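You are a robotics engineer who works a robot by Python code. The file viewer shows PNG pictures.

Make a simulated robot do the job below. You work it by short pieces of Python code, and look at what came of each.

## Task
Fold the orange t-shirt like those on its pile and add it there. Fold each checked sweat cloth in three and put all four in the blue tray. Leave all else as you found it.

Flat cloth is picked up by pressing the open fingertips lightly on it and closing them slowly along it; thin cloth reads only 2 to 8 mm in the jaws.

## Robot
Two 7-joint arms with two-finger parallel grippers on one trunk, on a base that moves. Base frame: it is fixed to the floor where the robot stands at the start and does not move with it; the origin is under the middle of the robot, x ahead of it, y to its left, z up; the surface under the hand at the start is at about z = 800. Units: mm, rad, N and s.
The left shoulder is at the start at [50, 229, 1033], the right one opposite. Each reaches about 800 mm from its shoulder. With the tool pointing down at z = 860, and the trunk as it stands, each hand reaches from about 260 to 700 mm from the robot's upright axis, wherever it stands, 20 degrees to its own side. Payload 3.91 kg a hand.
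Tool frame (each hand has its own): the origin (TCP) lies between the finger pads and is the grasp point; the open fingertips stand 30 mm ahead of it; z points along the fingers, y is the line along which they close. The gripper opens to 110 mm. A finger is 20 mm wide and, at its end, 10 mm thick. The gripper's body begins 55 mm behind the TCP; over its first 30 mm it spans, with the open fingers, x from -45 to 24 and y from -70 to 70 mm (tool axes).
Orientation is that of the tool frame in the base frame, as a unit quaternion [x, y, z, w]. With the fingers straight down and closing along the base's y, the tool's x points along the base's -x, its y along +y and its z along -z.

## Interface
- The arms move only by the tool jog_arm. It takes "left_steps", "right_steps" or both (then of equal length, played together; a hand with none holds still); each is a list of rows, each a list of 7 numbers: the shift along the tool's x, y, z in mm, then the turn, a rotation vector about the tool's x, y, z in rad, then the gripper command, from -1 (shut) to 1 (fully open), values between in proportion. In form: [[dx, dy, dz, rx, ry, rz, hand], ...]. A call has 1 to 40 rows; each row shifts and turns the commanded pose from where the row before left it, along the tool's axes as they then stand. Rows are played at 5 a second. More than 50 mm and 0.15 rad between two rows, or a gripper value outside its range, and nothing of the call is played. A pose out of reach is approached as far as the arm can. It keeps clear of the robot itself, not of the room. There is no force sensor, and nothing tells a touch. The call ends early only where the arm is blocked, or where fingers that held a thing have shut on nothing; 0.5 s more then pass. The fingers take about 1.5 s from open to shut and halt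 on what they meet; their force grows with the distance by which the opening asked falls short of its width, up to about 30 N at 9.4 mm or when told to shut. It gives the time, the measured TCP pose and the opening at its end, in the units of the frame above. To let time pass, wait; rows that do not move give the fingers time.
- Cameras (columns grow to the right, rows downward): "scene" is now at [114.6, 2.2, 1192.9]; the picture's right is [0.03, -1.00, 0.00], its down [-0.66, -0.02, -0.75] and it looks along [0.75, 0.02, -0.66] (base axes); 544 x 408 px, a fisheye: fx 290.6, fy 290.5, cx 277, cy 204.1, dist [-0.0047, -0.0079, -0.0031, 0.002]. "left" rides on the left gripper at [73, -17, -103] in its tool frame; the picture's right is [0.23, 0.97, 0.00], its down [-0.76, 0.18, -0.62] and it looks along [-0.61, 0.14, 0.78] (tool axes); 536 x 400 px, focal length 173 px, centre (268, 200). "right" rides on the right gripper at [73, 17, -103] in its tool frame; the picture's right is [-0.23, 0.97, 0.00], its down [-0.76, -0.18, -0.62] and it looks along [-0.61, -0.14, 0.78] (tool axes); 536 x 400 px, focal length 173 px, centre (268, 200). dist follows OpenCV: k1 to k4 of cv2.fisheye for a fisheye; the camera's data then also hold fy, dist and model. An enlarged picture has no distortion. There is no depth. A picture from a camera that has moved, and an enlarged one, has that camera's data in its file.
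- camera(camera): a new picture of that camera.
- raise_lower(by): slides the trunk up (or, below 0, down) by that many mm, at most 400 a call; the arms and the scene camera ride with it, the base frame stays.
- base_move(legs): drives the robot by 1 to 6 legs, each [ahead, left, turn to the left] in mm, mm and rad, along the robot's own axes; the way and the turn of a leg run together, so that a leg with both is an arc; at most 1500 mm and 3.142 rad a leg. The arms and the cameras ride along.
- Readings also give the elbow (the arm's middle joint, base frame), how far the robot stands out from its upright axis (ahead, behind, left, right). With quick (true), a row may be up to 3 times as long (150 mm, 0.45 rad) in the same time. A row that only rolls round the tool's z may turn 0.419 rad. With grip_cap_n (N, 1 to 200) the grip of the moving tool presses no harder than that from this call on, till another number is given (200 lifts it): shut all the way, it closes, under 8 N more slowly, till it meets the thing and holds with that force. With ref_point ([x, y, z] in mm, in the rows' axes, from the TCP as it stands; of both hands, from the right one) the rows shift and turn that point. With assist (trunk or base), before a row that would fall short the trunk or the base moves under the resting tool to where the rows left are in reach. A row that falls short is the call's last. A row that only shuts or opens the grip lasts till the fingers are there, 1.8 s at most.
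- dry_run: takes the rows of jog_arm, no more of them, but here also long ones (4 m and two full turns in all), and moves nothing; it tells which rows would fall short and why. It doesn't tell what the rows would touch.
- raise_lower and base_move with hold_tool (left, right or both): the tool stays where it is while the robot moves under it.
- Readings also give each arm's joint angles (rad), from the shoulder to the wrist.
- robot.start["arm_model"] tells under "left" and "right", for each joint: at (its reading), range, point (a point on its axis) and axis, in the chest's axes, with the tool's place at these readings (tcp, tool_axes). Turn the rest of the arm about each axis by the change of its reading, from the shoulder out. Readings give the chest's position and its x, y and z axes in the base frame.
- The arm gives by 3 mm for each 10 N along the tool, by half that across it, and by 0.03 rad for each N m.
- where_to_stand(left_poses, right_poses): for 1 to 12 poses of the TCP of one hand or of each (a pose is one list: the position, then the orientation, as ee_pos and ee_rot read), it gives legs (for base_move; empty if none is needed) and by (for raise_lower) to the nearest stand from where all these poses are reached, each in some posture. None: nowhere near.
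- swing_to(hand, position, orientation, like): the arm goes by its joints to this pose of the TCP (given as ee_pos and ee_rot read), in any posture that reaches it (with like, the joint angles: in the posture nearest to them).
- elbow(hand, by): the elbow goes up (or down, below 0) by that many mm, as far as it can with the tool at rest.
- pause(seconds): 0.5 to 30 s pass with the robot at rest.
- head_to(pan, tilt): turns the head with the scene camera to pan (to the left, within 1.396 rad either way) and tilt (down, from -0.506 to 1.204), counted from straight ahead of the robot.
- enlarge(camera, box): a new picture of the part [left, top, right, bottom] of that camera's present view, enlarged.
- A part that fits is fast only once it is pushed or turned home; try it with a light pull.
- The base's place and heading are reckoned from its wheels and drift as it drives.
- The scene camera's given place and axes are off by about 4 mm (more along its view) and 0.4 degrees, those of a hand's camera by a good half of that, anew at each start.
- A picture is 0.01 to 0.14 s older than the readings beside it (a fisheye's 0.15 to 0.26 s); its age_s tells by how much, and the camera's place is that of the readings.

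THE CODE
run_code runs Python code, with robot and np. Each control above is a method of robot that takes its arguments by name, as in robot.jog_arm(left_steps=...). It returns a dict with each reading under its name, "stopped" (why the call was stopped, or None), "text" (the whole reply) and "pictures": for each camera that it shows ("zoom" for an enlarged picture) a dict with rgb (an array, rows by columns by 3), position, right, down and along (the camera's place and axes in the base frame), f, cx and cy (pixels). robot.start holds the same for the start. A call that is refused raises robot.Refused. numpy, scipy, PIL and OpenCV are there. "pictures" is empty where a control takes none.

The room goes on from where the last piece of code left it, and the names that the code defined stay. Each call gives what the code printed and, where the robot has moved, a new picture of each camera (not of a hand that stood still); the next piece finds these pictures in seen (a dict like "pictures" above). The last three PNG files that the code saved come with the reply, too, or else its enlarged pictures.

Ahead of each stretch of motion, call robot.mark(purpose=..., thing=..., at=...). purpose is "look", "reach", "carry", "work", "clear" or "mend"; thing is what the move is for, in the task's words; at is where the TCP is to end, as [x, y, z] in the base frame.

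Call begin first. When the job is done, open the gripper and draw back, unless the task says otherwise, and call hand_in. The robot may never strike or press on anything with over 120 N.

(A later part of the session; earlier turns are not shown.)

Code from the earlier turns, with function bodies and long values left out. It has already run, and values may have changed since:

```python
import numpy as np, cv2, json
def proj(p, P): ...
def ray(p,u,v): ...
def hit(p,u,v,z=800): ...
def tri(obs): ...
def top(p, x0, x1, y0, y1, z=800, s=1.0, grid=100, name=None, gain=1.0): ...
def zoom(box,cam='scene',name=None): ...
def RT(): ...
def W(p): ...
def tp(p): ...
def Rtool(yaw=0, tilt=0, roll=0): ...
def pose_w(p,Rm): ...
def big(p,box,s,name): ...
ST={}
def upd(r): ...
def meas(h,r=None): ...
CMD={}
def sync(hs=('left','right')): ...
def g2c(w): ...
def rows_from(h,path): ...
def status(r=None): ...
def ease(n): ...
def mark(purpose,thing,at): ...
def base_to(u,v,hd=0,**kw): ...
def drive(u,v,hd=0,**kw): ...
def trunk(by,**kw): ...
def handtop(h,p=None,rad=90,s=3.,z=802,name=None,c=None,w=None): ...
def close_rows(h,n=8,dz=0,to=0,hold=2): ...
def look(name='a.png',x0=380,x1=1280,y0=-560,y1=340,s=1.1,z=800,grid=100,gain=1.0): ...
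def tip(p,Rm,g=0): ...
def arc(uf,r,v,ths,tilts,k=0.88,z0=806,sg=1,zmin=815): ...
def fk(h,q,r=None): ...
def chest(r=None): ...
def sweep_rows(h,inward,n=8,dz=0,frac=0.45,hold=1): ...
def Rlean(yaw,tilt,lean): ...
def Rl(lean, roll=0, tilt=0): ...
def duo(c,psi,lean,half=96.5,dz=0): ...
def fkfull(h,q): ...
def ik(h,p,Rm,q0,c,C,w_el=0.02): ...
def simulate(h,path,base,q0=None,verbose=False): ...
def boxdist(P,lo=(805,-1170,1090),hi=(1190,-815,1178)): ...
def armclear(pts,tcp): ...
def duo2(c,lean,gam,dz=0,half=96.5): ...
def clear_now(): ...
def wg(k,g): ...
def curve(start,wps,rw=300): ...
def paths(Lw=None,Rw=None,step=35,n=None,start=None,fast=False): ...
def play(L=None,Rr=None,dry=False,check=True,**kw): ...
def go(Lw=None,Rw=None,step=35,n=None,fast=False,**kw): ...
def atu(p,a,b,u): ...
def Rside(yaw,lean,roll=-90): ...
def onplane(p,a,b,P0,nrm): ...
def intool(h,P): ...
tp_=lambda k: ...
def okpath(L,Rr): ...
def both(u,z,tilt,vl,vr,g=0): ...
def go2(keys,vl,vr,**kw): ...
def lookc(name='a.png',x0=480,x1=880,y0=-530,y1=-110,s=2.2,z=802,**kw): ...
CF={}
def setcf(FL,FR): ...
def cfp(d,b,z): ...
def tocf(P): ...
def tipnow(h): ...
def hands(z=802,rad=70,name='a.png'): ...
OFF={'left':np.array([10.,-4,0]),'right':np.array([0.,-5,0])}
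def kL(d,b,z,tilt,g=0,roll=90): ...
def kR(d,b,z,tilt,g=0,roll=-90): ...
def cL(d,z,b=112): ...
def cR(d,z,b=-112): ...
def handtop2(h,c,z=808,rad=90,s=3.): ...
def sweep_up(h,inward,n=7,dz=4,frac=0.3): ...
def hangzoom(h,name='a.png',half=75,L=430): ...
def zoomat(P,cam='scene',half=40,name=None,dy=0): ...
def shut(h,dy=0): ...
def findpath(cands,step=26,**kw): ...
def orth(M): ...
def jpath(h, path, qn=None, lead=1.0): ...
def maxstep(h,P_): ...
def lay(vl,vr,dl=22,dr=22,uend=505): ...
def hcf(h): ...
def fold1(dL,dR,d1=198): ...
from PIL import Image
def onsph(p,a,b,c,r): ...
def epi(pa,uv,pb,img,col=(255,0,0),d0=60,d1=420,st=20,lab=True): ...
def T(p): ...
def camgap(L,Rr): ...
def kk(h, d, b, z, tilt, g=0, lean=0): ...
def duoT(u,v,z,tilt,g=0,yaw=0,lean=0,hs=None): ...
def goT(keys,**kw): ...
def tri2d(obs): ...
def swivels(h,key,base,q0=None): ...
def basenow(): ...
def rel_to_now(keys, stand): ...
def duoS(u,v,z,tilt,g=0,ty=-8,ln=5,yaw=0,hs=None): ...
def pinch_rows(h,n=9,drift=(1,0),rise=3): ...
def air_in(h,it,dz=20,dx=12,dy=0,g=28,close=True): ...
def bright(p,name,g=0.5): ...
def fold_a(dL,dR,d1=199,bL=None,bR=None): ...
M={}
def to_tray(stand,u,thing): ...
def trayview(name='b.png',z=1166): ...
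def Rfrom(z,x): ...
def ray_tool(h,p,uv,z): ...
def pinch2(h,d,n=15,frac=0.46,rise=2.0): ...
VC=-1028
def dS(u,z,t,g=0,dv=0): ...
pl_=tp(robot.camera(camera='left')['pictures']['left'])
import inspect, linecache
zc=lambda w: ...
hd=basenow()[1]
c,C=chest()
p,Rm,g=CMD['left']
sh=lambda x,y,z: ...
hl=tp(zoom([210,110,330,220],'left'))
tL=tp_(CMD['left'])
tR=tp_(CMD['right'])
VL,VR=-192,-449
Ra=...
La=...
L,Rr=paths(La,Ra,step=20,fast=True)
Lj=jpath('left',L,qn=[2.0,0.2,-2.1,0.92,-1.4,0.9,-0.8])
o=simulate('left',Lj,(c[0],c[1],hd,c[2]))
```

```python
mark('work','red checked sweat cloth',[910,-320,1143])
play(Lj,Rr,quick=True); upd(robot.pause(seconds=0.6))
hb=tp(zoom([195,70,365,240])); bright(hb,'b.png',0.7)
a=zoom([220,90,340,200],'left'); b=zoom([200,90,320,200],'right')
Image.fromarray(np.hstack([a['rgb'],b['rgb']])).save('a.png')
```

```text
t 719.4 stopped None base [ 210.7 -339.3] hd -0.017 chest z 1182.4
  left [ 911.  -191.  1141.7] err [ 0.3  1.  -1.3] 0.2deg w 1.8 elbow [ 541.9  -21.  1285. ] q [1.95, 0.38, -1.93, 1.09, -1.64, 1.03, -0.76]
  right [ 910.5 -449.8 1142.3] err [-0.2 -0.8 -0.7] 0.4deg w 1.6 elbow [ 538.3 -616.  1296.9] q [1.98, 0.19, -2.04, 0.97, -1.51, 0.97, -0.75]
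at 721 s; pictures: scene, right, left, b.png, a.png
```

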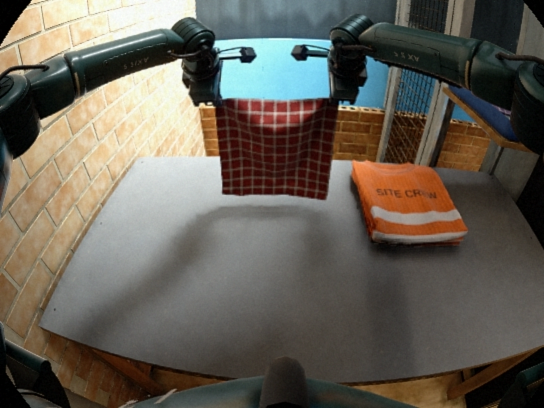

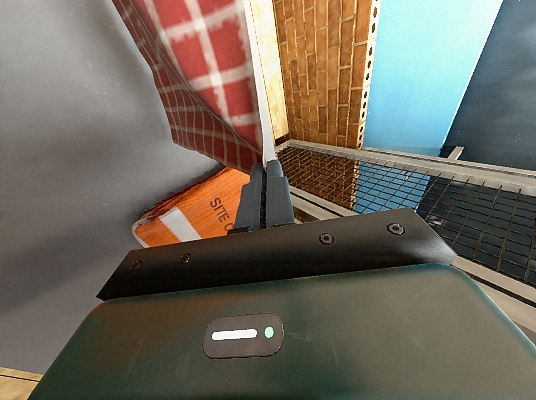

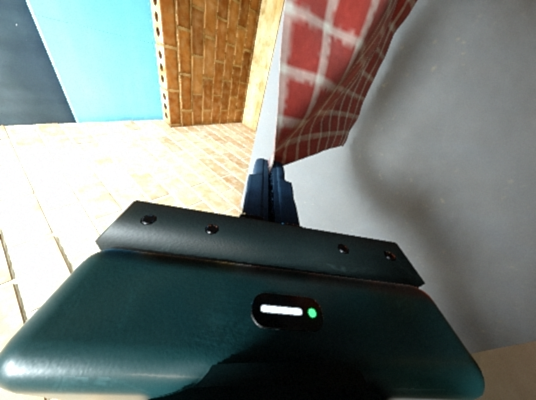

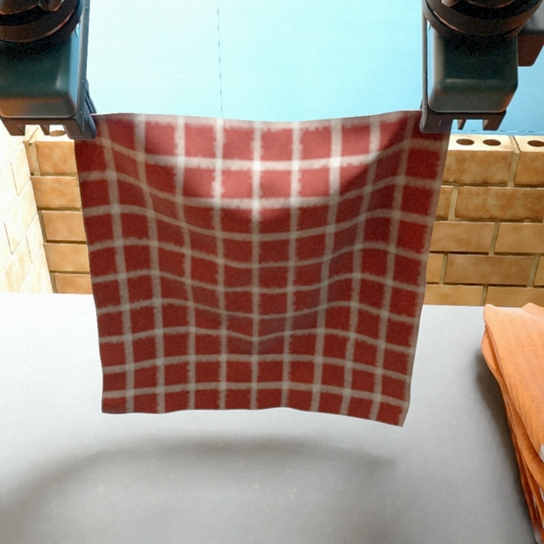

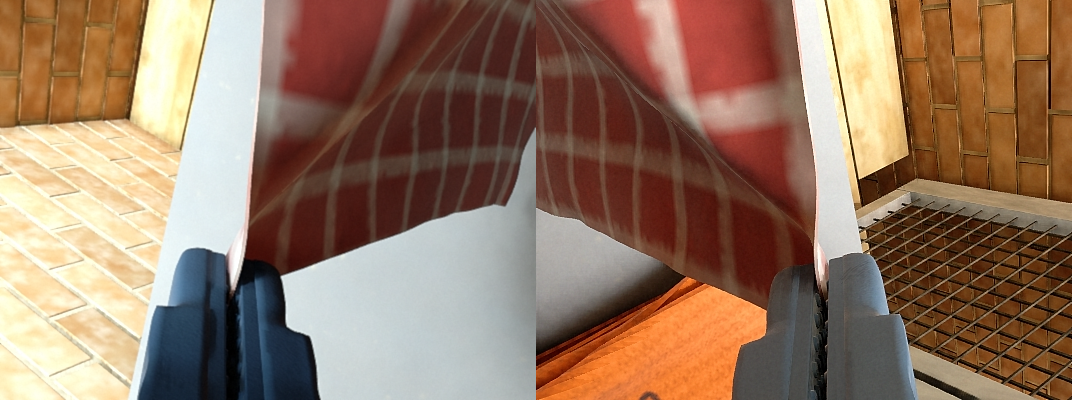

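```python
for u_ in (920,935,950):
    a_=atu(hb,102,412,u_); b_=atu(hb,404,426,u_); print(u_,a_.round(),b_.round(),np.linalg.norm(a_-b_).round())
xs=[atu(hb,x,y,915) for x,y in ((140,120),(180,120),(219,122),(257,125),(295,125),(335,122),(375,118))]; print(np.round(xs).tolist())
print(atu(hb,75,145,932),atu(hb,448,145,932),tipnow('left'),tipnow('right'))
al=tp(a); ar=tp(b)
print(ray_tool('left',al,(232,292),14),ray_tool('right',ar,(824-536,292),14))
for zz_ in (10,14,18): print(zz_,ray_tool('left',al,(232,292),zz_).round(1),ray_tool('right',ar,(824-536,292),zz_).round(1))
```

```text
920 [ 920. -169.  842.] [ 920. -453.  832.] 284.0
935 [ 935. -165.  829.] [ 935. -456.  819.] 291.0
950 [ 950. -161.  816.] [ 950. -459.  806.] 299.0
[[915.0, -233.0, 1119.0], [915.0, -261.0, 1119.0], [915.0, -289.0, 1118.0], [915.0, -316.0, 1116.0], [915.0, -343.0, 1116.0], [915.0, -372.0, 1119.0], [915.0, -400.0, 1122.0]]
[ 932.  -178.6 1092.9] [ 932.  -457.3 1096.3] [ 930.1 -191.3 1118.8] [ 929.5 -449.8 1119.1]
[ 9.8 -0.3 14. ] [11.7  0.5 14. ]
10 [11.9 -0.9 10. ] [13.8  1.1 10. ]
14 [ 9.8 -0.3 14. ] [11.7  0.5 14. ]
18 [ 7.6  0.2 18. ] [ 9.6 -0.1 18. ]
at 721 s; pictures: none, as the robot has not moved
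```

```python
mark('work','red checked sweat cloth',[495,-320,874])
lay(-188,-444,16,14)
zz=lookc(x0=440,x1=840)
a=zoom([200,60,360,200],'left'); b=zoom([180,60,340,200],'right')
Image.fromarray(np.hstack([a['rgb'],b['rgb']])).save('b.png')
```

```text
t 725.4 stopped None base [ 210.7 -339.3] hd -0.017 chest z 1182.0
  left [ 501.5 -191.6  872.6] err [-0.3  0.4 -1.5] 0.2deg w 1.8 elbow [ 513.1   72.4 1189.9] q [1.65, 0.7, -2.24, 2.46, -2.28, 1.22, 0.38]
  right [ 489.8 -449.   873. ] err [ 0.1 -0.  -1.1] 0.2deg w 1.6 elbow [ 538.2 -689.4 1212. ] q [1.72, 0.42, -2.26, 2.4, -2.21, 1.17, 0.55]
at 725 s; pictures: scene, right, left, a.png, b.png
```

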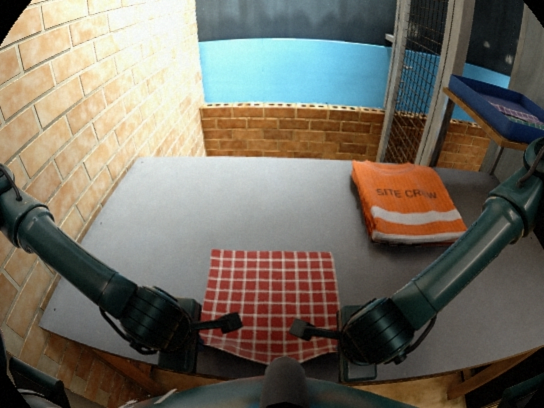

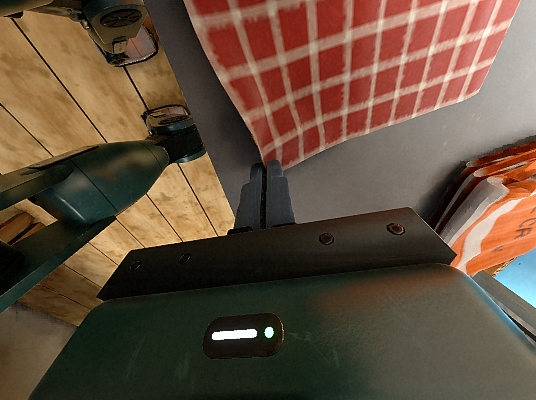

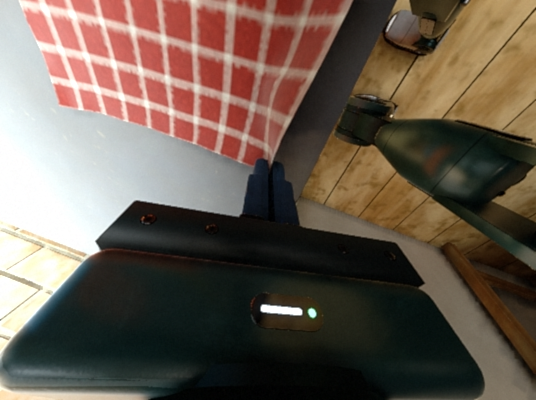

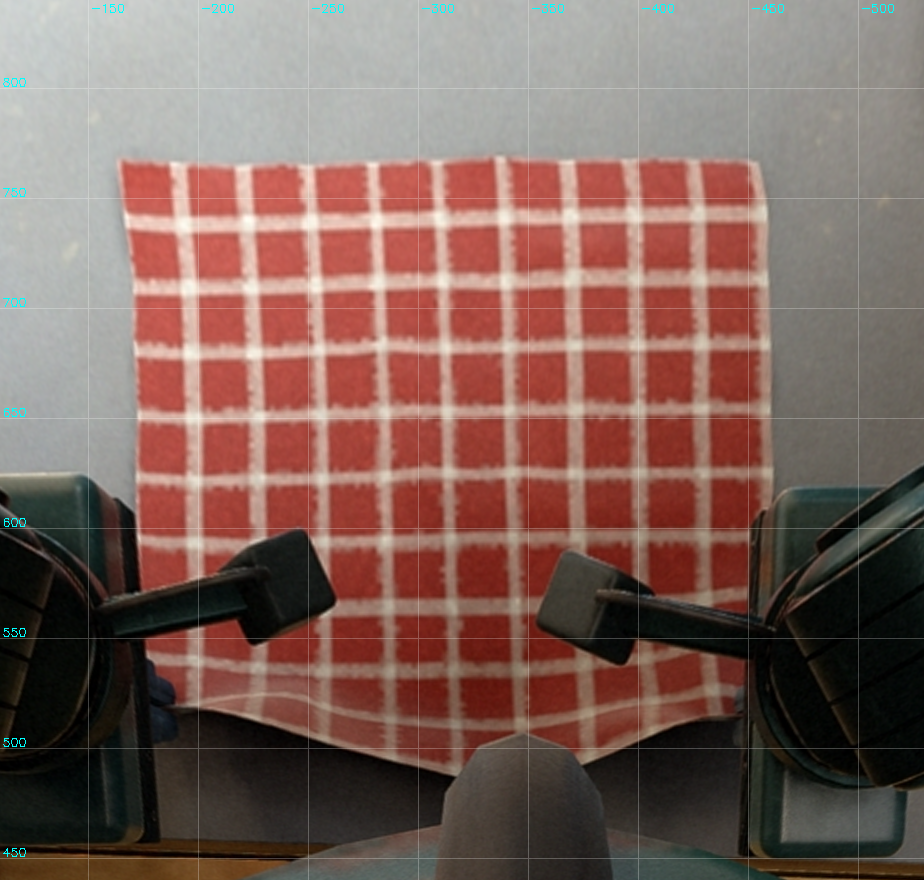

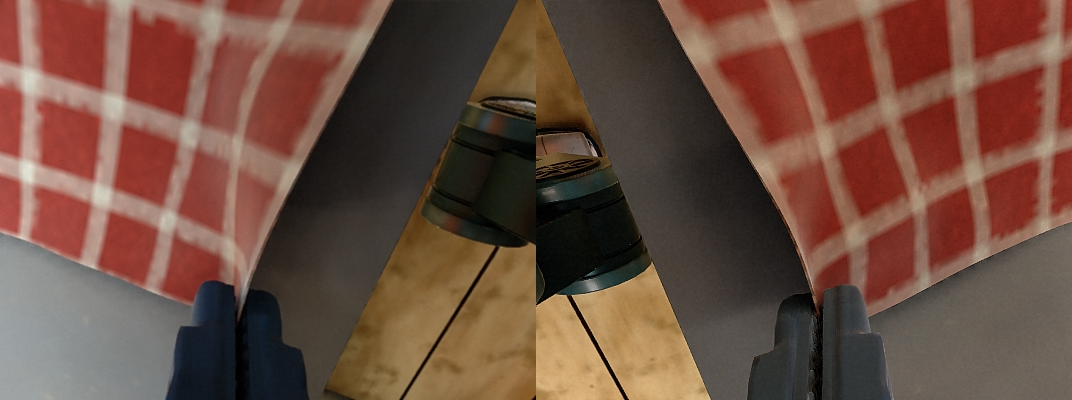

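```python
setcf((766,-169),(768,-458))
hl_,hr_=hcf('left'),hcf('right'); print(hl_,hr_)
sh=-(hl_[1]+hr_[1])/2*0.5
mark('work','red checked sweat cloth',cfp(110,0,843))
bL,bR,eL,eR=fold_a(275,276,d1=200,bL=hl_[1]+sh+1,bR=hr_[1]+sh-1); print(bL,bR,eL,eR)
zz=lookc(x0=490,x1=810,s=1.8)
a=zoom([170,40,370,210],'left'); b=zoom([170,40,370,210],'right')
Image.fromarray(np.hstack([a['rgb'],b['rgb']])).save('b.png')
```

```text
{'O': array([ 767. , -313.5]), 'b': array([-0.,  1.]), 'a': array([1., 0.]), 'yaw': np.float64(0.3965042551331167), 'W': np.float64(289.0069203323685)}
[267.5 127.7] [ 270.9 -128.6]
t 728.6 stopped None base [ 210.7 -339.3] hd -0.017 chest z 1181.4
  left [ 661.9 -189.5  842. ] err [-0.2 -0.1 -1. ] 0.3deg w 1.8 elbow [ 555.4  -13.2 1145.2] q [1.48, 0.4, -2.03, 1.18, -1.09, 1.47, -0.88]
  right [ 654.3 -449.3  842.5] err [-0.6 -0.7 -0.5] 0.4deg w 1.6 elbow [ 555.2 -634.8 1143.9] q [1.48, 0.25, -2.04, 1.12, -1.05, 1.46, -0.85]
128.95337702290695 -129.37590031252344 129 128
at 729 s; pictures: scene, right, left, a.png, b.png
```

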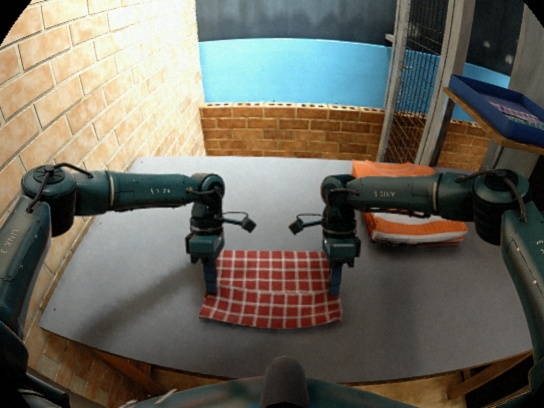

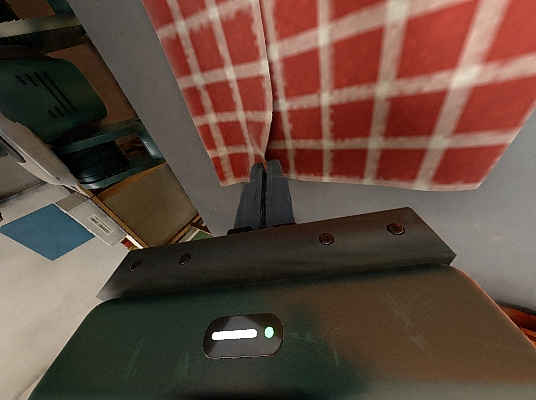

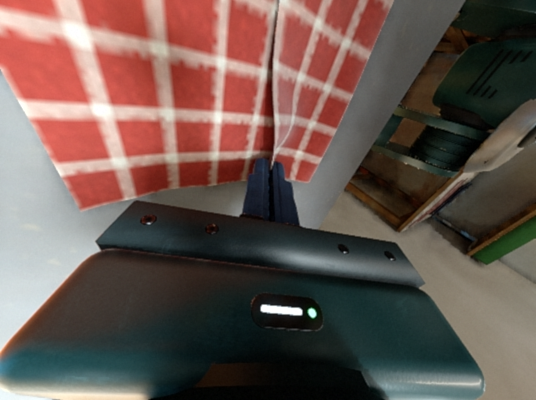

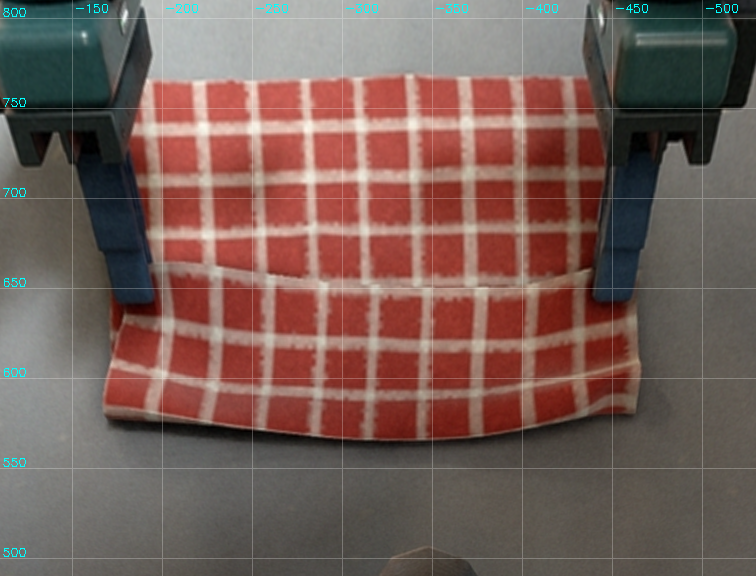

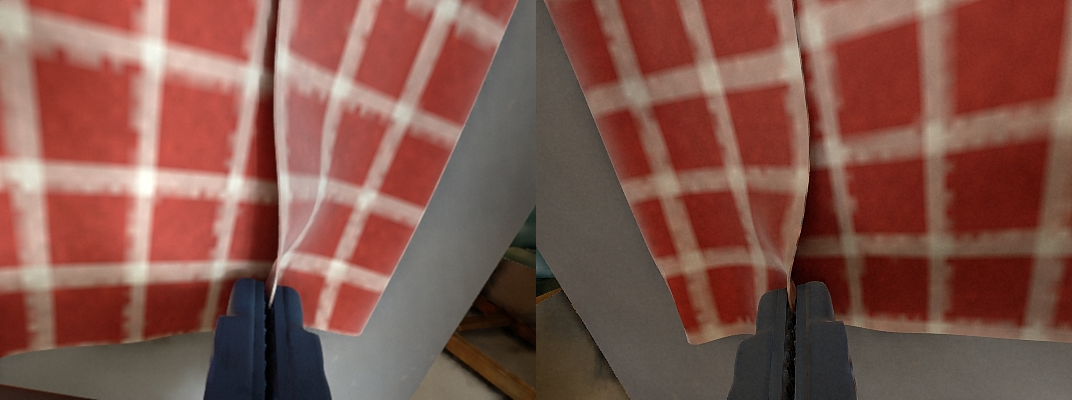

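```python
mark('clear','red checked sweat cloth',cfp(100,0,880))
go([kk('left',eL-3,bL,819,-30,14),kk('left',eL-20,bL,829,-26,20),kk('left',eL-28,bL-9,852,-10,46)],
   [kk('right',eR-3,bR,819,-30,14),kk('right',eR-20,bR,829,-26,20),kk('right',eR-28,bR+9,852,-10,46)],step=14)
zz=lookc(x0=490,x1=810,s=1.8)
hr=tp(zoom([150,20,390,210],'right',name='b.png')); hl=tp(zoom([150,20,390,210],'left',name='c.png'))
```

```text
t 730.9 stopped None base [ 210.7 -339.3] hd -0.017 chest z 1181.0
  left [ 680.1 -197.7  881.1] err [-0.3  0.5 -0.4] 0.2deg w 46.6 elbow [ 545.2   17.4 1196.1] q [1.66, 0.51, -2.07, 1.51, -1.3, 1.22, -0.64]
  right [ 673.2 -440.   880.9] err [ 0.2 -0.5 -0.6] 0.2deg w 46.6 elbow [ 550.  -661.1 1200. ] q [1.67, 0.33, -2.09, 1.45, -1.25, 1.2, -0.61]
at 731 s; pictures: scene, right, left, a.png, b.png, c.png
```

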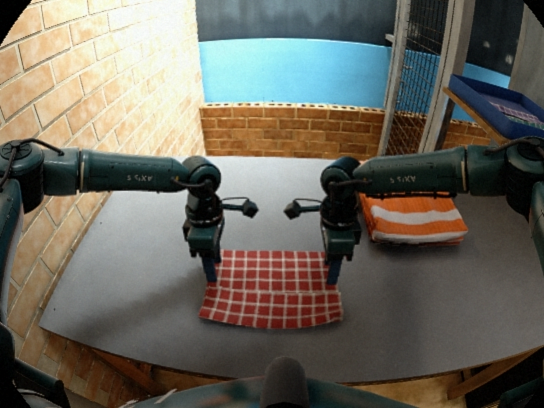

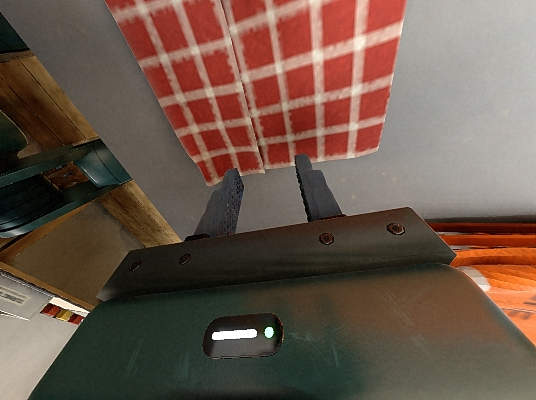

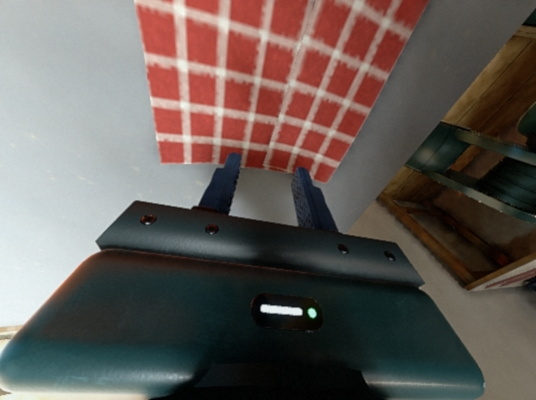

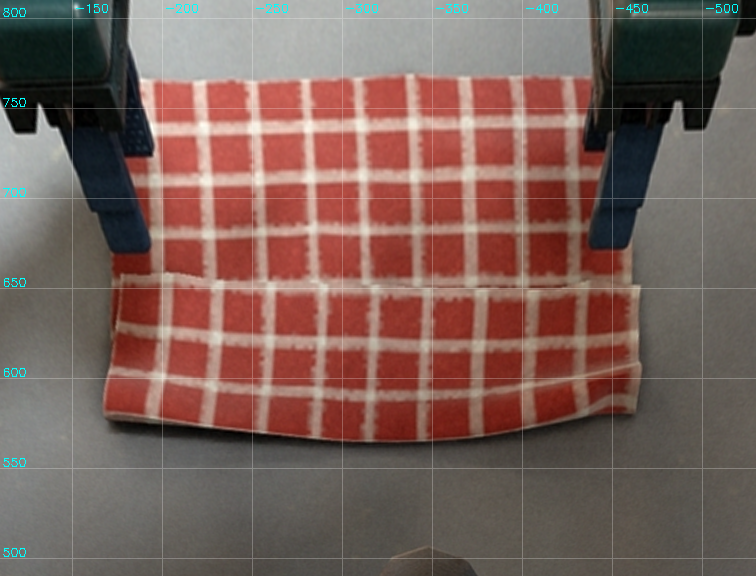

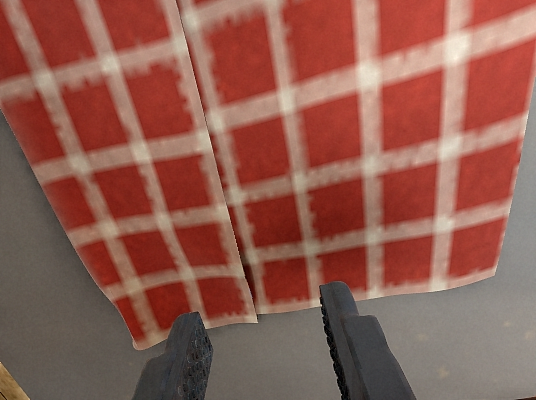

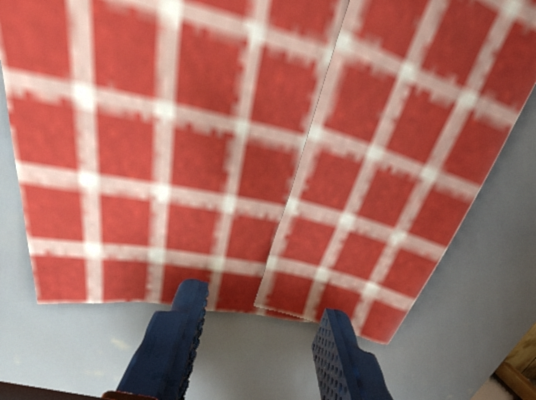

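```python
for h,p,pts in (('left',hl,dict(far=(21,203),farc=(37,302),flap=(268,268),flapc=(255,305),side=(235,312),fold=(412,303))),('right',hr,dict(far=(513,205),farc=(496,274),flap=(247,270),flapc=(258,322),side=(290,310),fold=(108,296)))):
    M[h]={k:tocf(hit(p,*uv,z=805 if k.startswith('flap') else 810 if k=='fold' else 802)-OFF[h]) for k,uv in pts.items()}; print(h,{k:v.round().tolist() for k,v in M[h].items()})
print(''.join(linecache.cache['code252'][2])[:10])
```

```text
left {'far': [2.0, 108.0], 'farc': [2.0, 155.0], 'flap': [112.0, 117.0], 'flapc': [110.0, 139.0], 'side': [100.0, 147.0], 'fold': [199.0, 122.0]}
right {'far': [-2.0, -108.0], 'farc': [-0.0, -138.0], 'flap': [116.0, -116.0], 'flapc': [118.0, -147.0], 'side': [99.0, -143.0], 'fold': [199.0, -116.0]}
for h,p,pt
at 731 s; pictures: none, as the robot has not moved
```

```python
dL=103; dR=103.5; pL=122; pR=-120
mark('reach','red checked sweat cloth',cfp(103,0,829))
go([kL(dL-1,pL,828,-2.5,56),kL(dL,pL,812,-0.7,56),kL(dL,pL,799,-0.7,56)],[kR(dR-1,pR,828,-2.5,56),kR(dR,pR,812,-0.7,56),kR(dR,pR,797.5,-0.7,56)],step=14)
a=zoom([170,90,370,230],'left'); b=zoom([170,90,370,230],'right')
Image.fromarray(np.hstack([a['rgb'],b['rgb']])).save('a.png')
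```

```text
t 732.3 stopped None base [ 210.7 -339.3] hd -0.017 chest z 1181.6
  left [ 674.  -195.2  832.6] err [0.5 1.  3.6] 0.6deg w 55.5 elbow [ 543.3   22.6 1180.9] q [1.61, 0.52, -2.15, 1.62, -1.55, 1.01, -0.46]
  right [ 664.3 -438.9  830.8] err [-0.4  0.3  3.3] 0.2deg w 55.6 elbow [ 550.5 -658.2 1189. ] q [1.63, 0.32, -2.2, 1.55, -1.47, 0.98, -0.42]
at 732 s; pictures: scene, right, left, a.png
```

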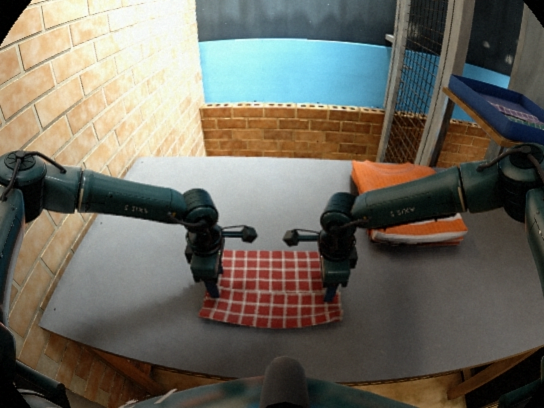

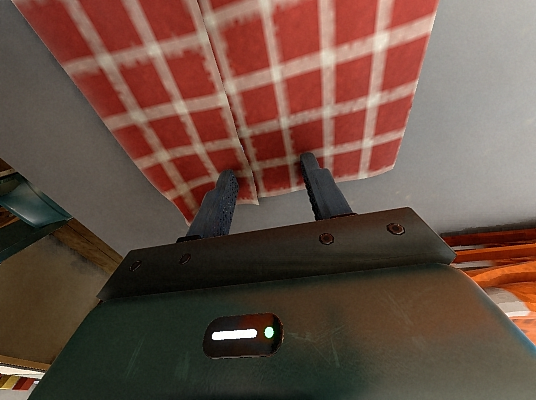

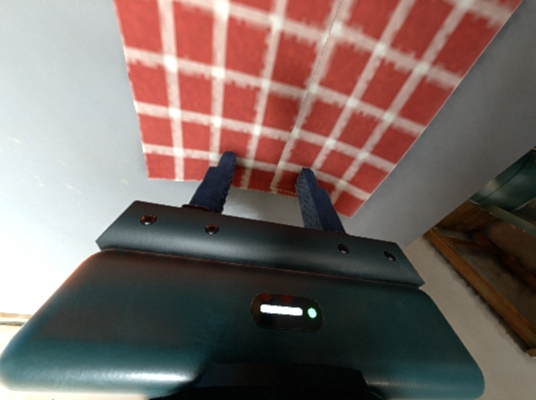

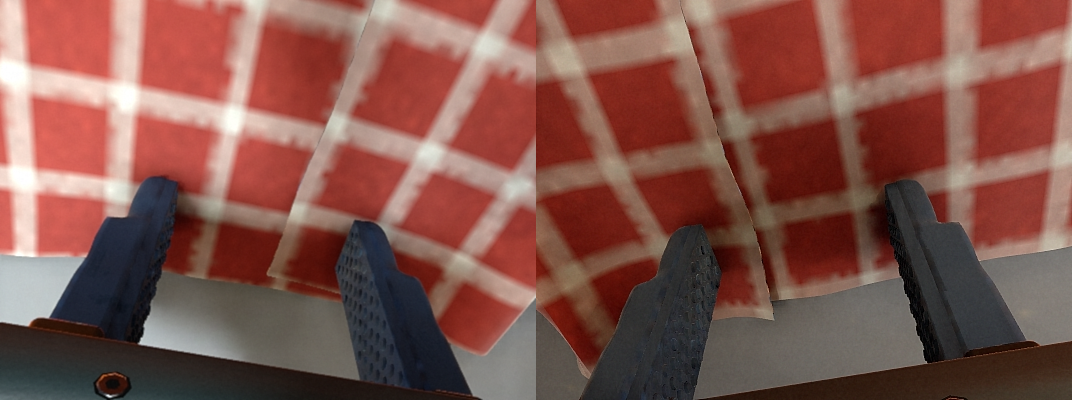

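```python
mark('work','red checked sweat cloth',cfp(125,0,980))
play(pinch2('left',-CF['a'],n=16),pinch2('right',-CF['a'],n=16))
a0=zoom([170,60,370,210],'left'); b0=zoom([170,60,370,210],'right')
if min(ST['r']['left_width'],ST['r']['right_width'])>2.5:
    go([kL(dL+26,pL+1,835,0)],[kR(dR+26,pR-1,835,0)],n=3)
a=zoom([170,60,370,210],'left'); b=zoom([170,60,370,210],'right')
Image.fromarray(np.vstack([np.hstack([a0['rgb'],b0['rgb']]),np.hstack([a['rgb'],b['rgb']])])).save('a.png')
zs=tp(zoom([190,225,360,345],name='c.png'))
```

```text
t 736.0 stopped None base [ 210.7 -339.3] hd -0.017 chest z 1181.2
  left [ 648.6 -196.1  832.5] err [0.8 0.3 1.5] 0.6deg w 2.5 elbow [ 538.9   31.6 1185. ] q [1.62, 0.56, -2.17, 1.73, -1.61, 1.0, -0.37]
  right [ 639.8 -439.1  831.6] err [0.8 0.2 2.1] 0.6deg w 2.9 elbow [ 547.8 -667.6 1194.8] q [1.66, 0.35, -2.21, 1.67, -1.53, 0.95, -0.32]
at 736 s; pictures: scene, right, left, a.png, c.png
```

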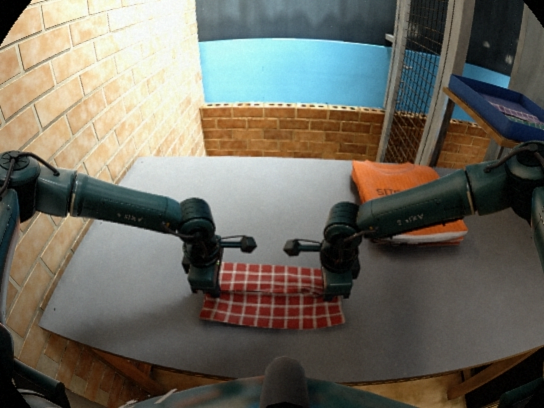

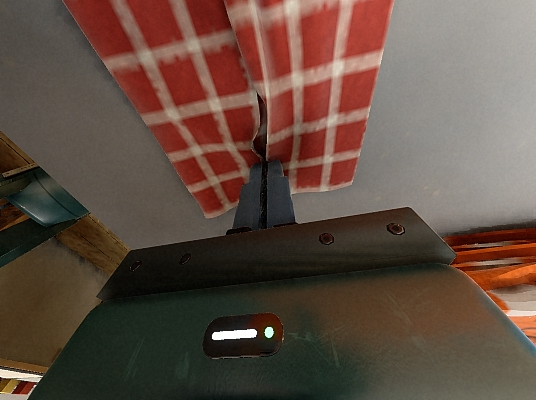

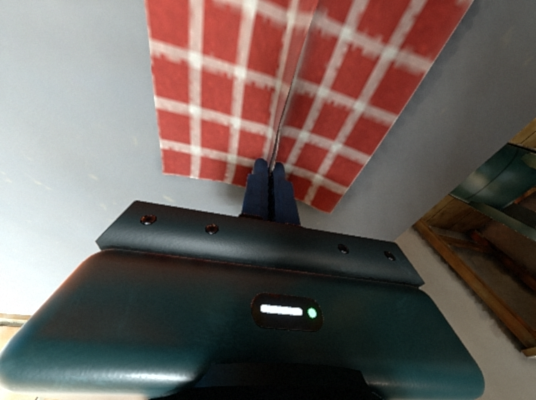

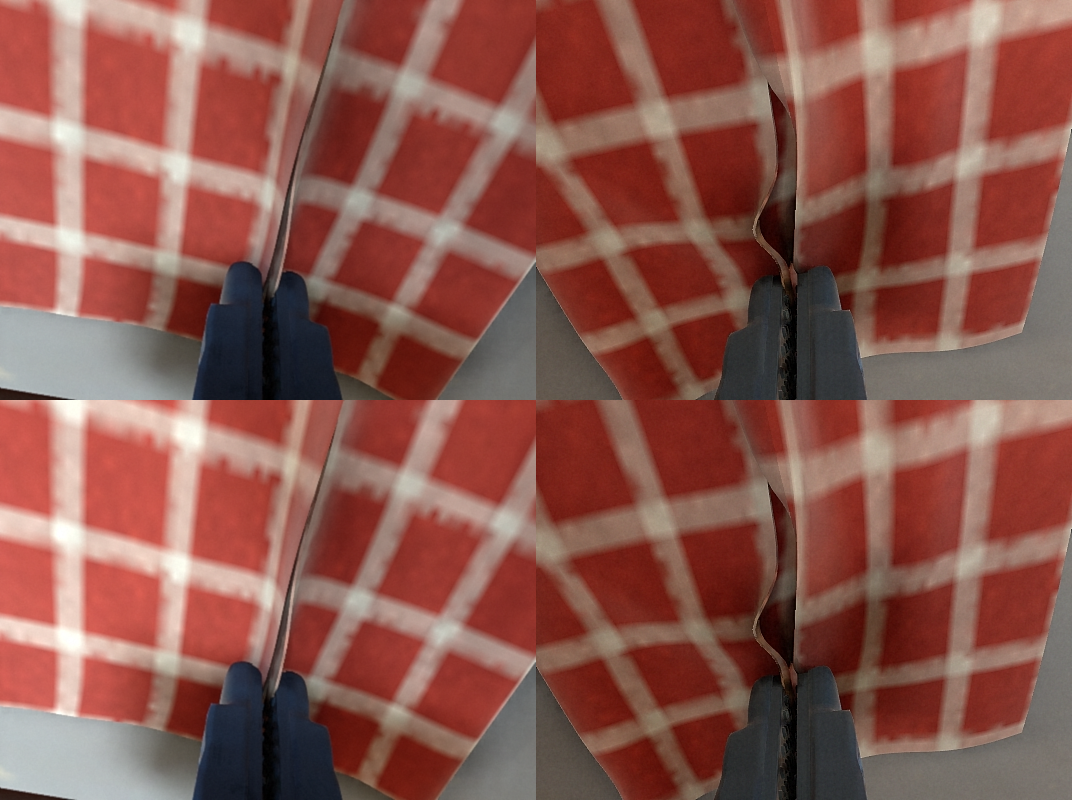

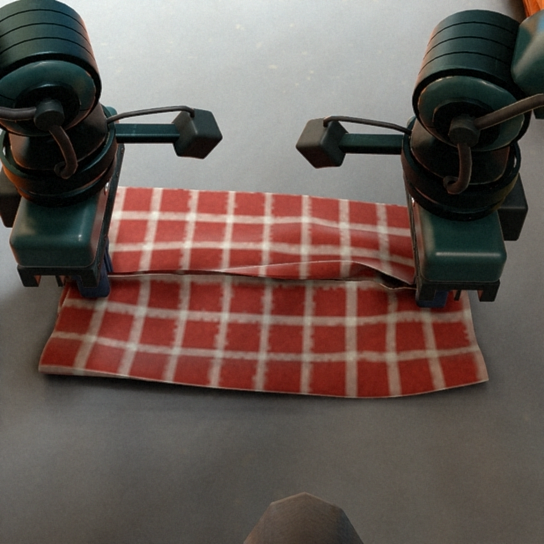

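```python
go([kL(dL+26,pL+1.5,835,0),kL(dL+24,pL+2.5,880,0),kL(dL+17,pL+3,960,0)],[kR(dR+26,pR-1.5,835,0),kR(dR+24,pR-2.5,880,0),kR(dR+19,pR-3,960,0)],step=16)
a=zoom([150,20,390,200],'left'); b=zoom([150,20,390,200],'right')
Image.fromarray(np.hstack([a['rgb'],b['rgb']])).save('a.png')
zs=tp(zoom([185,180,365,320],name='c.png'))
```

```text
t 738.8 stopped None base [ 210.7 -339.3] hd -0.017 chest z 1181.7
  left [ 656.6 -193.1  989.7] err [ 0.5  0.2 -0.3] 0.3deg w 2.5 elbow [ 511.    55.4 1265. ] q [1.94, 0.65, -2.04, 1.84, -1.35, 1.27, -0.45]
  right [ 645.2 -441.9  989.8] err [-0.1  0.4 -0.2] 0.2deg w 2.9 elbow [ 520.1 -694.9 1280.1] q [1.96, 0.45, -2.05, 1.79, -1.28, 1.21, -0.4]
at 739 s; pictures: scene, right, left, a.png, c.png
```

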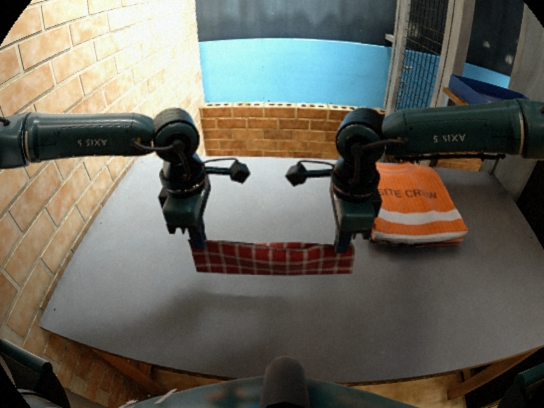

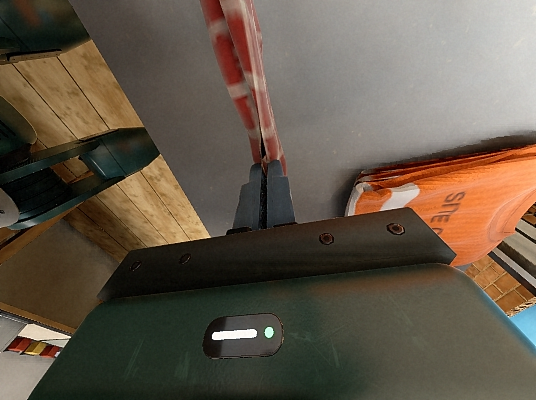

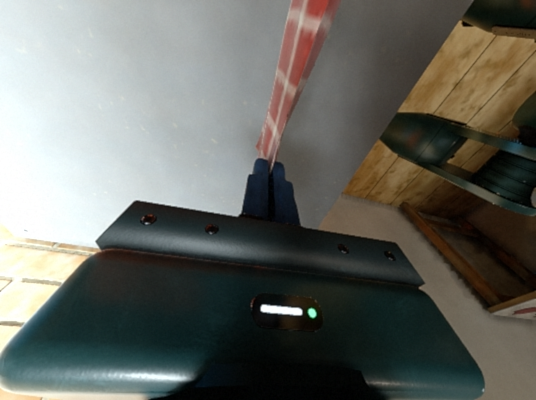

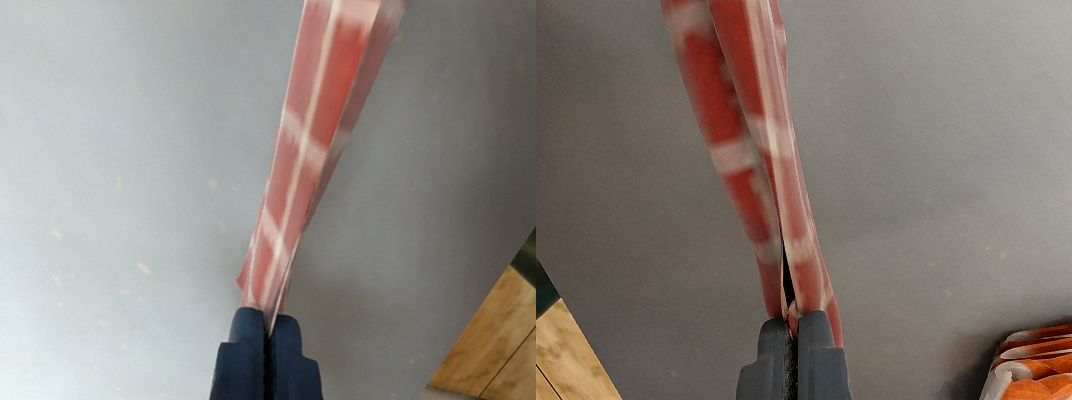

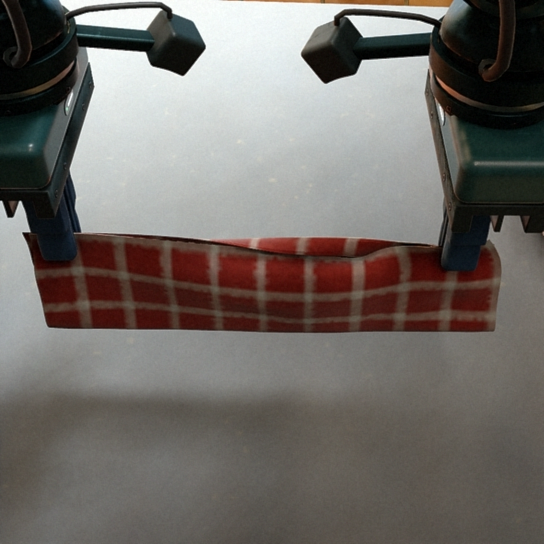

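```python
z1=tp(zoom([250,222,345,285])); bright(z1,'a.png',0.6)
a=zoom([250,0,380,110],'left'); b=zoom([160,0,290,110],'right')
Image.fromarray(np.hstack([a['rgb'],b['rgb']])).save('b.png')
Image.fromarray(pl_['rgb']).save('c.png')
```

```text
at 739 s; pictures: a.png, b.png, c.png
```

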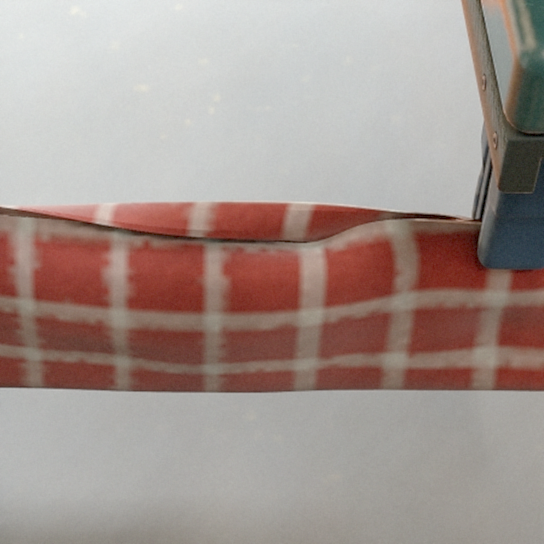

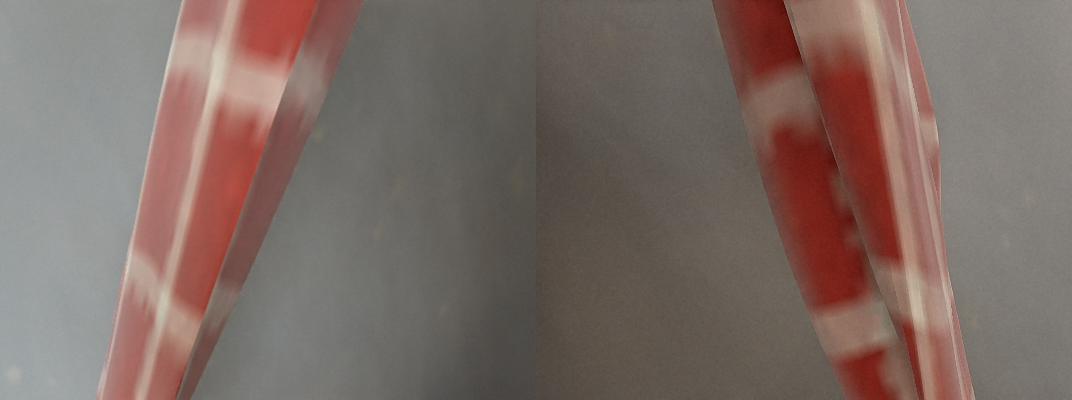

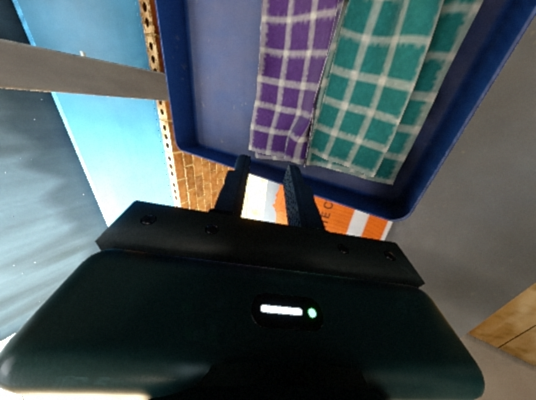

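```python
HS=np.linalg.norm(tp_(CMD['left'])-tp_(CMD['right']))/2; print(HS,VC)
to_tray((178,-786,-8.1),915,'red checked sweat cloth')
zs=tp(zoom([195,100,395,280],name='a.png'))
pl_=tp(robot.camera(camera='left')['pictures']['left']); pr_=tp(robot.camera(camera='right')['pictures']['right'])
trayview()
```

```text
124.6223766921206 -1028
[249, 248, 248, 248, 248, 248, 248, 248, 248, 248, 248, 248, 248, 248, 249, 249]
t 744.3 stopped None base [ 210.7 -339.3] hd -0.017 chest z 1281.0
  left [ 934.8 -357.9 1303.2] err [0. 0. 0.] 0.0deg w 2.5 elbow [ 548.7 -180.  1381.8] q [1.93, -0.14, -1.89, 0.52, -1.59, 1.02, -0.81]
  right [ 965.2 -606.4 1303.6] err [0. 0. 0.] 0.0deg w 2.9 elbow [ 533.8 -655.8 1382.9] q [1.94, 0.32, -1.94, 0.65, -1.48, 0.92, -1.21]
t 750.2 stopped None base [ 177.2 -777.9] hd -0.153 chest z 1281.2
  left [ 892.5 -893.1 1303.9] err [0. 0. 0.] 0.0deg w 2.5 elbow [ 533.8 -666.1 1382. ] q [1.93, -0.14, -1.89, 0.52, -1.59, 1.02, -0.81]
  right [  889.5 -1142.9  1304.1] err [0. 0. 0.] 0.0deg w 2.9 elbow [  455.9 -1134.9  1383.1] q [1.94, 0.32, -1.94, 0.65, -1.48, 0.92, -1.21]
at 751 s; pictures: scene, right, left, a.png, b.png
```

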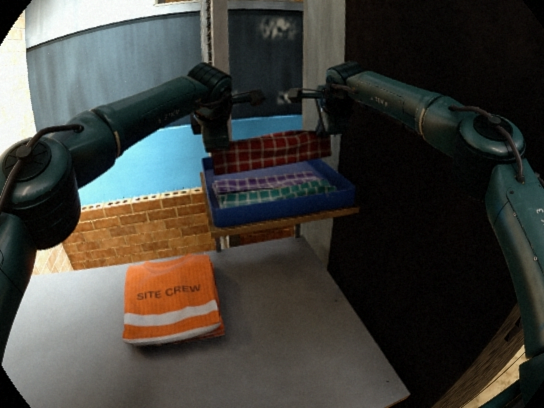

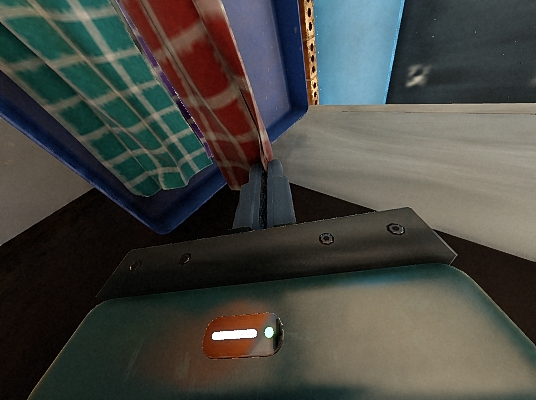

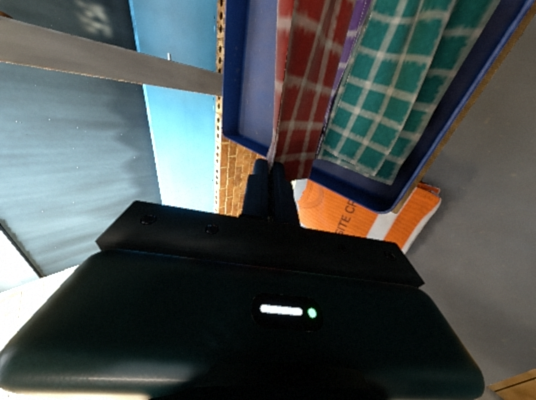

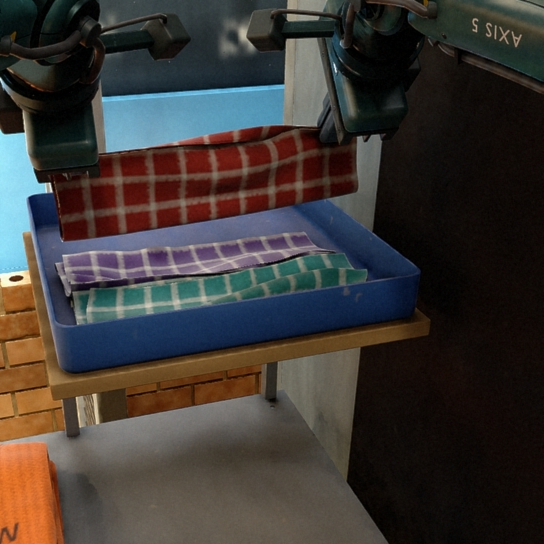

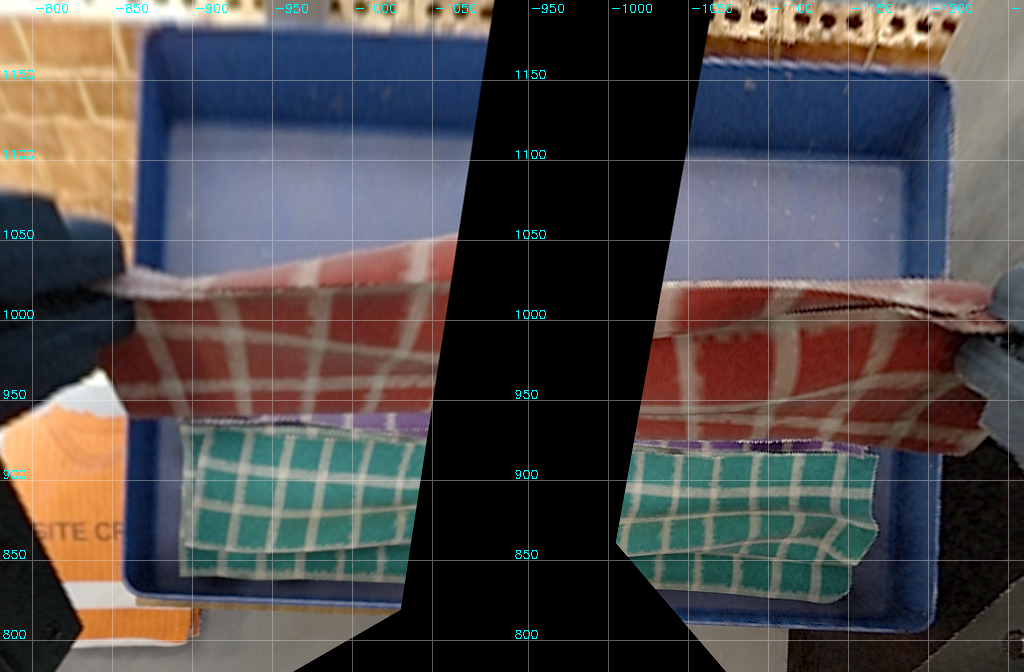

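```python
VC=-1029
def dS(u,z,t,g=0,dv=0): return duoS(u,VC+dv,z,t,g=g,yaw=-3.7,ty=-5,ln=5)
K=[dS(916,1255,53),dS(931,1212,56),dS(905,1189,47),dS(883,1169,39),dS(868,1155,31)]
K3=[dS(865,1159,29,g=26),dS(854,1182,28,g=28),dS(853,1235,30,g=30,dv=8)]
L,Rr=paths([k[0] for k in K+K3],[k[1] for k in K+K3],step=16); ok,t=okpath(L,Rr); print(ok,t)
c,C=chest(); o=simulate('right',Rr,(c[0],c[1],basenow()[1],c[2])); ev=min(x[2][3][1] for x in o); print(ev)
if ok and ev>-1166:
    mark('carry','red checked sweat cloth',[853,VC,1181])
    goT(K,step=16)
    zs=tp(zoom([195,130,375,260],name='a.png'))
    a=zoom([150,20,390,220],'left'); b=zoom([150,20,390,220],'right')
    Image.fromarray(np.hstack([a['rgb'],b['rgb']])).save('b.png')
```

```text
True every row is in reach
-1168.7044946026074
at 751 s; pictures: scene
```

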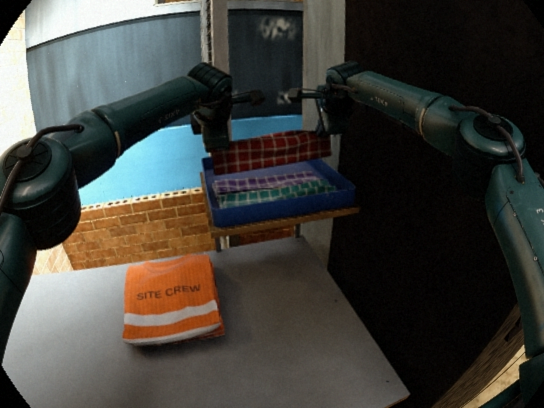

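```python
print([(int(tp_(k)[0]),int(tp_(k)[2]),int(x[2][3][1])) for k,x in zip(Rr,o)])
s1=tp(robot.camera(camera='scene')['pictures']['scene'])
# where the cabinet's face meets the table's right edge
print([hit(s1,*uv,z=800).round().tolist() for uv in ((345,295),(370,335),(395,378))])
for K3 in ([dS(866,1159,30,g=26),dS(857,1182,28,g=28),dS(862,1235,28,g=30,dv=12)],[dS(866,1159,29,g=26),dS(858,1182,25,g=28,dv=3),dS(866,1235,24,g=30,dv=14)]):
    L,Rr=paths([k[0] for k in K+K3],[k[1] for k in K+K3],step=16); o=simulate('right',Rr,(c[0],c[1],basenow()[1],c[2])); print(okpath(L,Rr),[int(x[2][3][1]) for x in o])
```

```text
[(909, 1275, -1147), (908, 1265, -1156), (908, 1253, -1162), (912, 1238, -1162), (919, 1222, -1159), (922, 1209, -1158), (913, 1200, -1160), (900, 1191, -1165), (889, 1182, -1167), (878, 1172, -1168), (870, 1164, -1166), (863, 1157, -1162), (858, 1156, -1155), (850, 1170, -1158), (845, 1186, -1159), (845, 1200, -1158), (844, 1214, -1157), (844, 1225, -1155), (844, 1235, -1153)]
[[804.0, -1217.0, 800.0], [636.0, -1205.0, 800.0], [485.0, -1191.0, 800.0]]
(True, 'every row is in reach') [-1146, -1155, -1162, -1162, -1159, -1158, -1159, -1165, -1167, -1168, -1167, -1163, -1157, -1157, -1154, -1149, -1143, -1136, -1129]
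(False, 'left hand would fall short: row 16, 17, 18, 19 (row 16: the arm is stretched; short by 8.0 mm and 0.0 rad; no clear posture reaches the last pose from here; it does with the base 100.0 mm ahead and 0.0 to the left; it does with the tool turned by [0.0, -0.524, 0.035] rad about the base axes; with assist the robot looks for a place from which the rows are in reach)') [-1147, -1156, -1162, -1162, -1159, -1158, -1160, -1165, -1167, -1168, -1166, -1163, -1154, -1146, -1135, -1127, -1117, -1101, -1075]
at 751 s; pictures: scene
```

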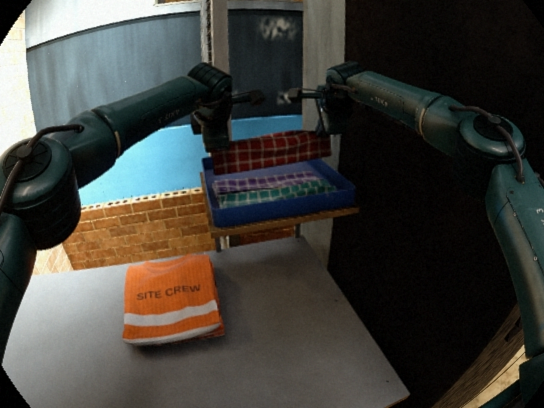

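```python
best=None
for dt in (5,4,3,2):
    K=[dS(920,1255,53-dt),dS(931,1212,56-dt),dS(905,1189,47-dt-0.5),dS(883,1169,39-dt-1),dS(868,1155,31-dt*0.6)]
    K3=[dS(866,1159,28,g=26),dS(856,1182,28,g=28),dS(858,1235,29,g=30,dv=10)]
    L,Rr=paths([k[0] for k in K+K3],[k[1] for k in K+K3],step=16); ok,t=okpath(L,Rr)
    o=simulate('right',Rr,(c[0],c[1],basenow()[1],c[2])); ev=min(x[2][3][1] for x in o); print(dt,ok,t[:80],ev)
    if ok and ev>-1160: best=dt; break
if best:
    mark('carry','red checked sweat cloth',[854,VC,1181])
    goT(K,step=16)
    zs=tp(zoom([195,130,375,260],name='a.png'))
    a=zoom([150,20,390,220],'left'); b=zoom([150,20,390,220],'right')
    Image.fromarray(np.hstack([a['rgb'],b['rgb']])).save('b.png')
```

```text
5 True every row is in reach -1156.1689565765532
t 754.3 stopped None base [ 177.2 -778.2] hd -0.153 chest z 1281.2
  left [ 862.4 -900.8 1181.2] err [-0.1 -0.9 -0.2] 0.1deg w 2.5 elbow [ 539.7 -687.7 1326. ] q [1.74, -0.21, -1.81, 0.37, -1.46, 1.17, -0.99]
  right [  846.3 -1149.1  1181.2] err [-0.2 -0.4 -0.2] 0.2deg w 2.9 elbow [  461.8 -1146.   1347.1] q [1.82, 0.35, -1.98, 0.71, -1.43, 1.11, -1.19]
at 754 s; pictures: scene, right, left, a.png, b.png
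```

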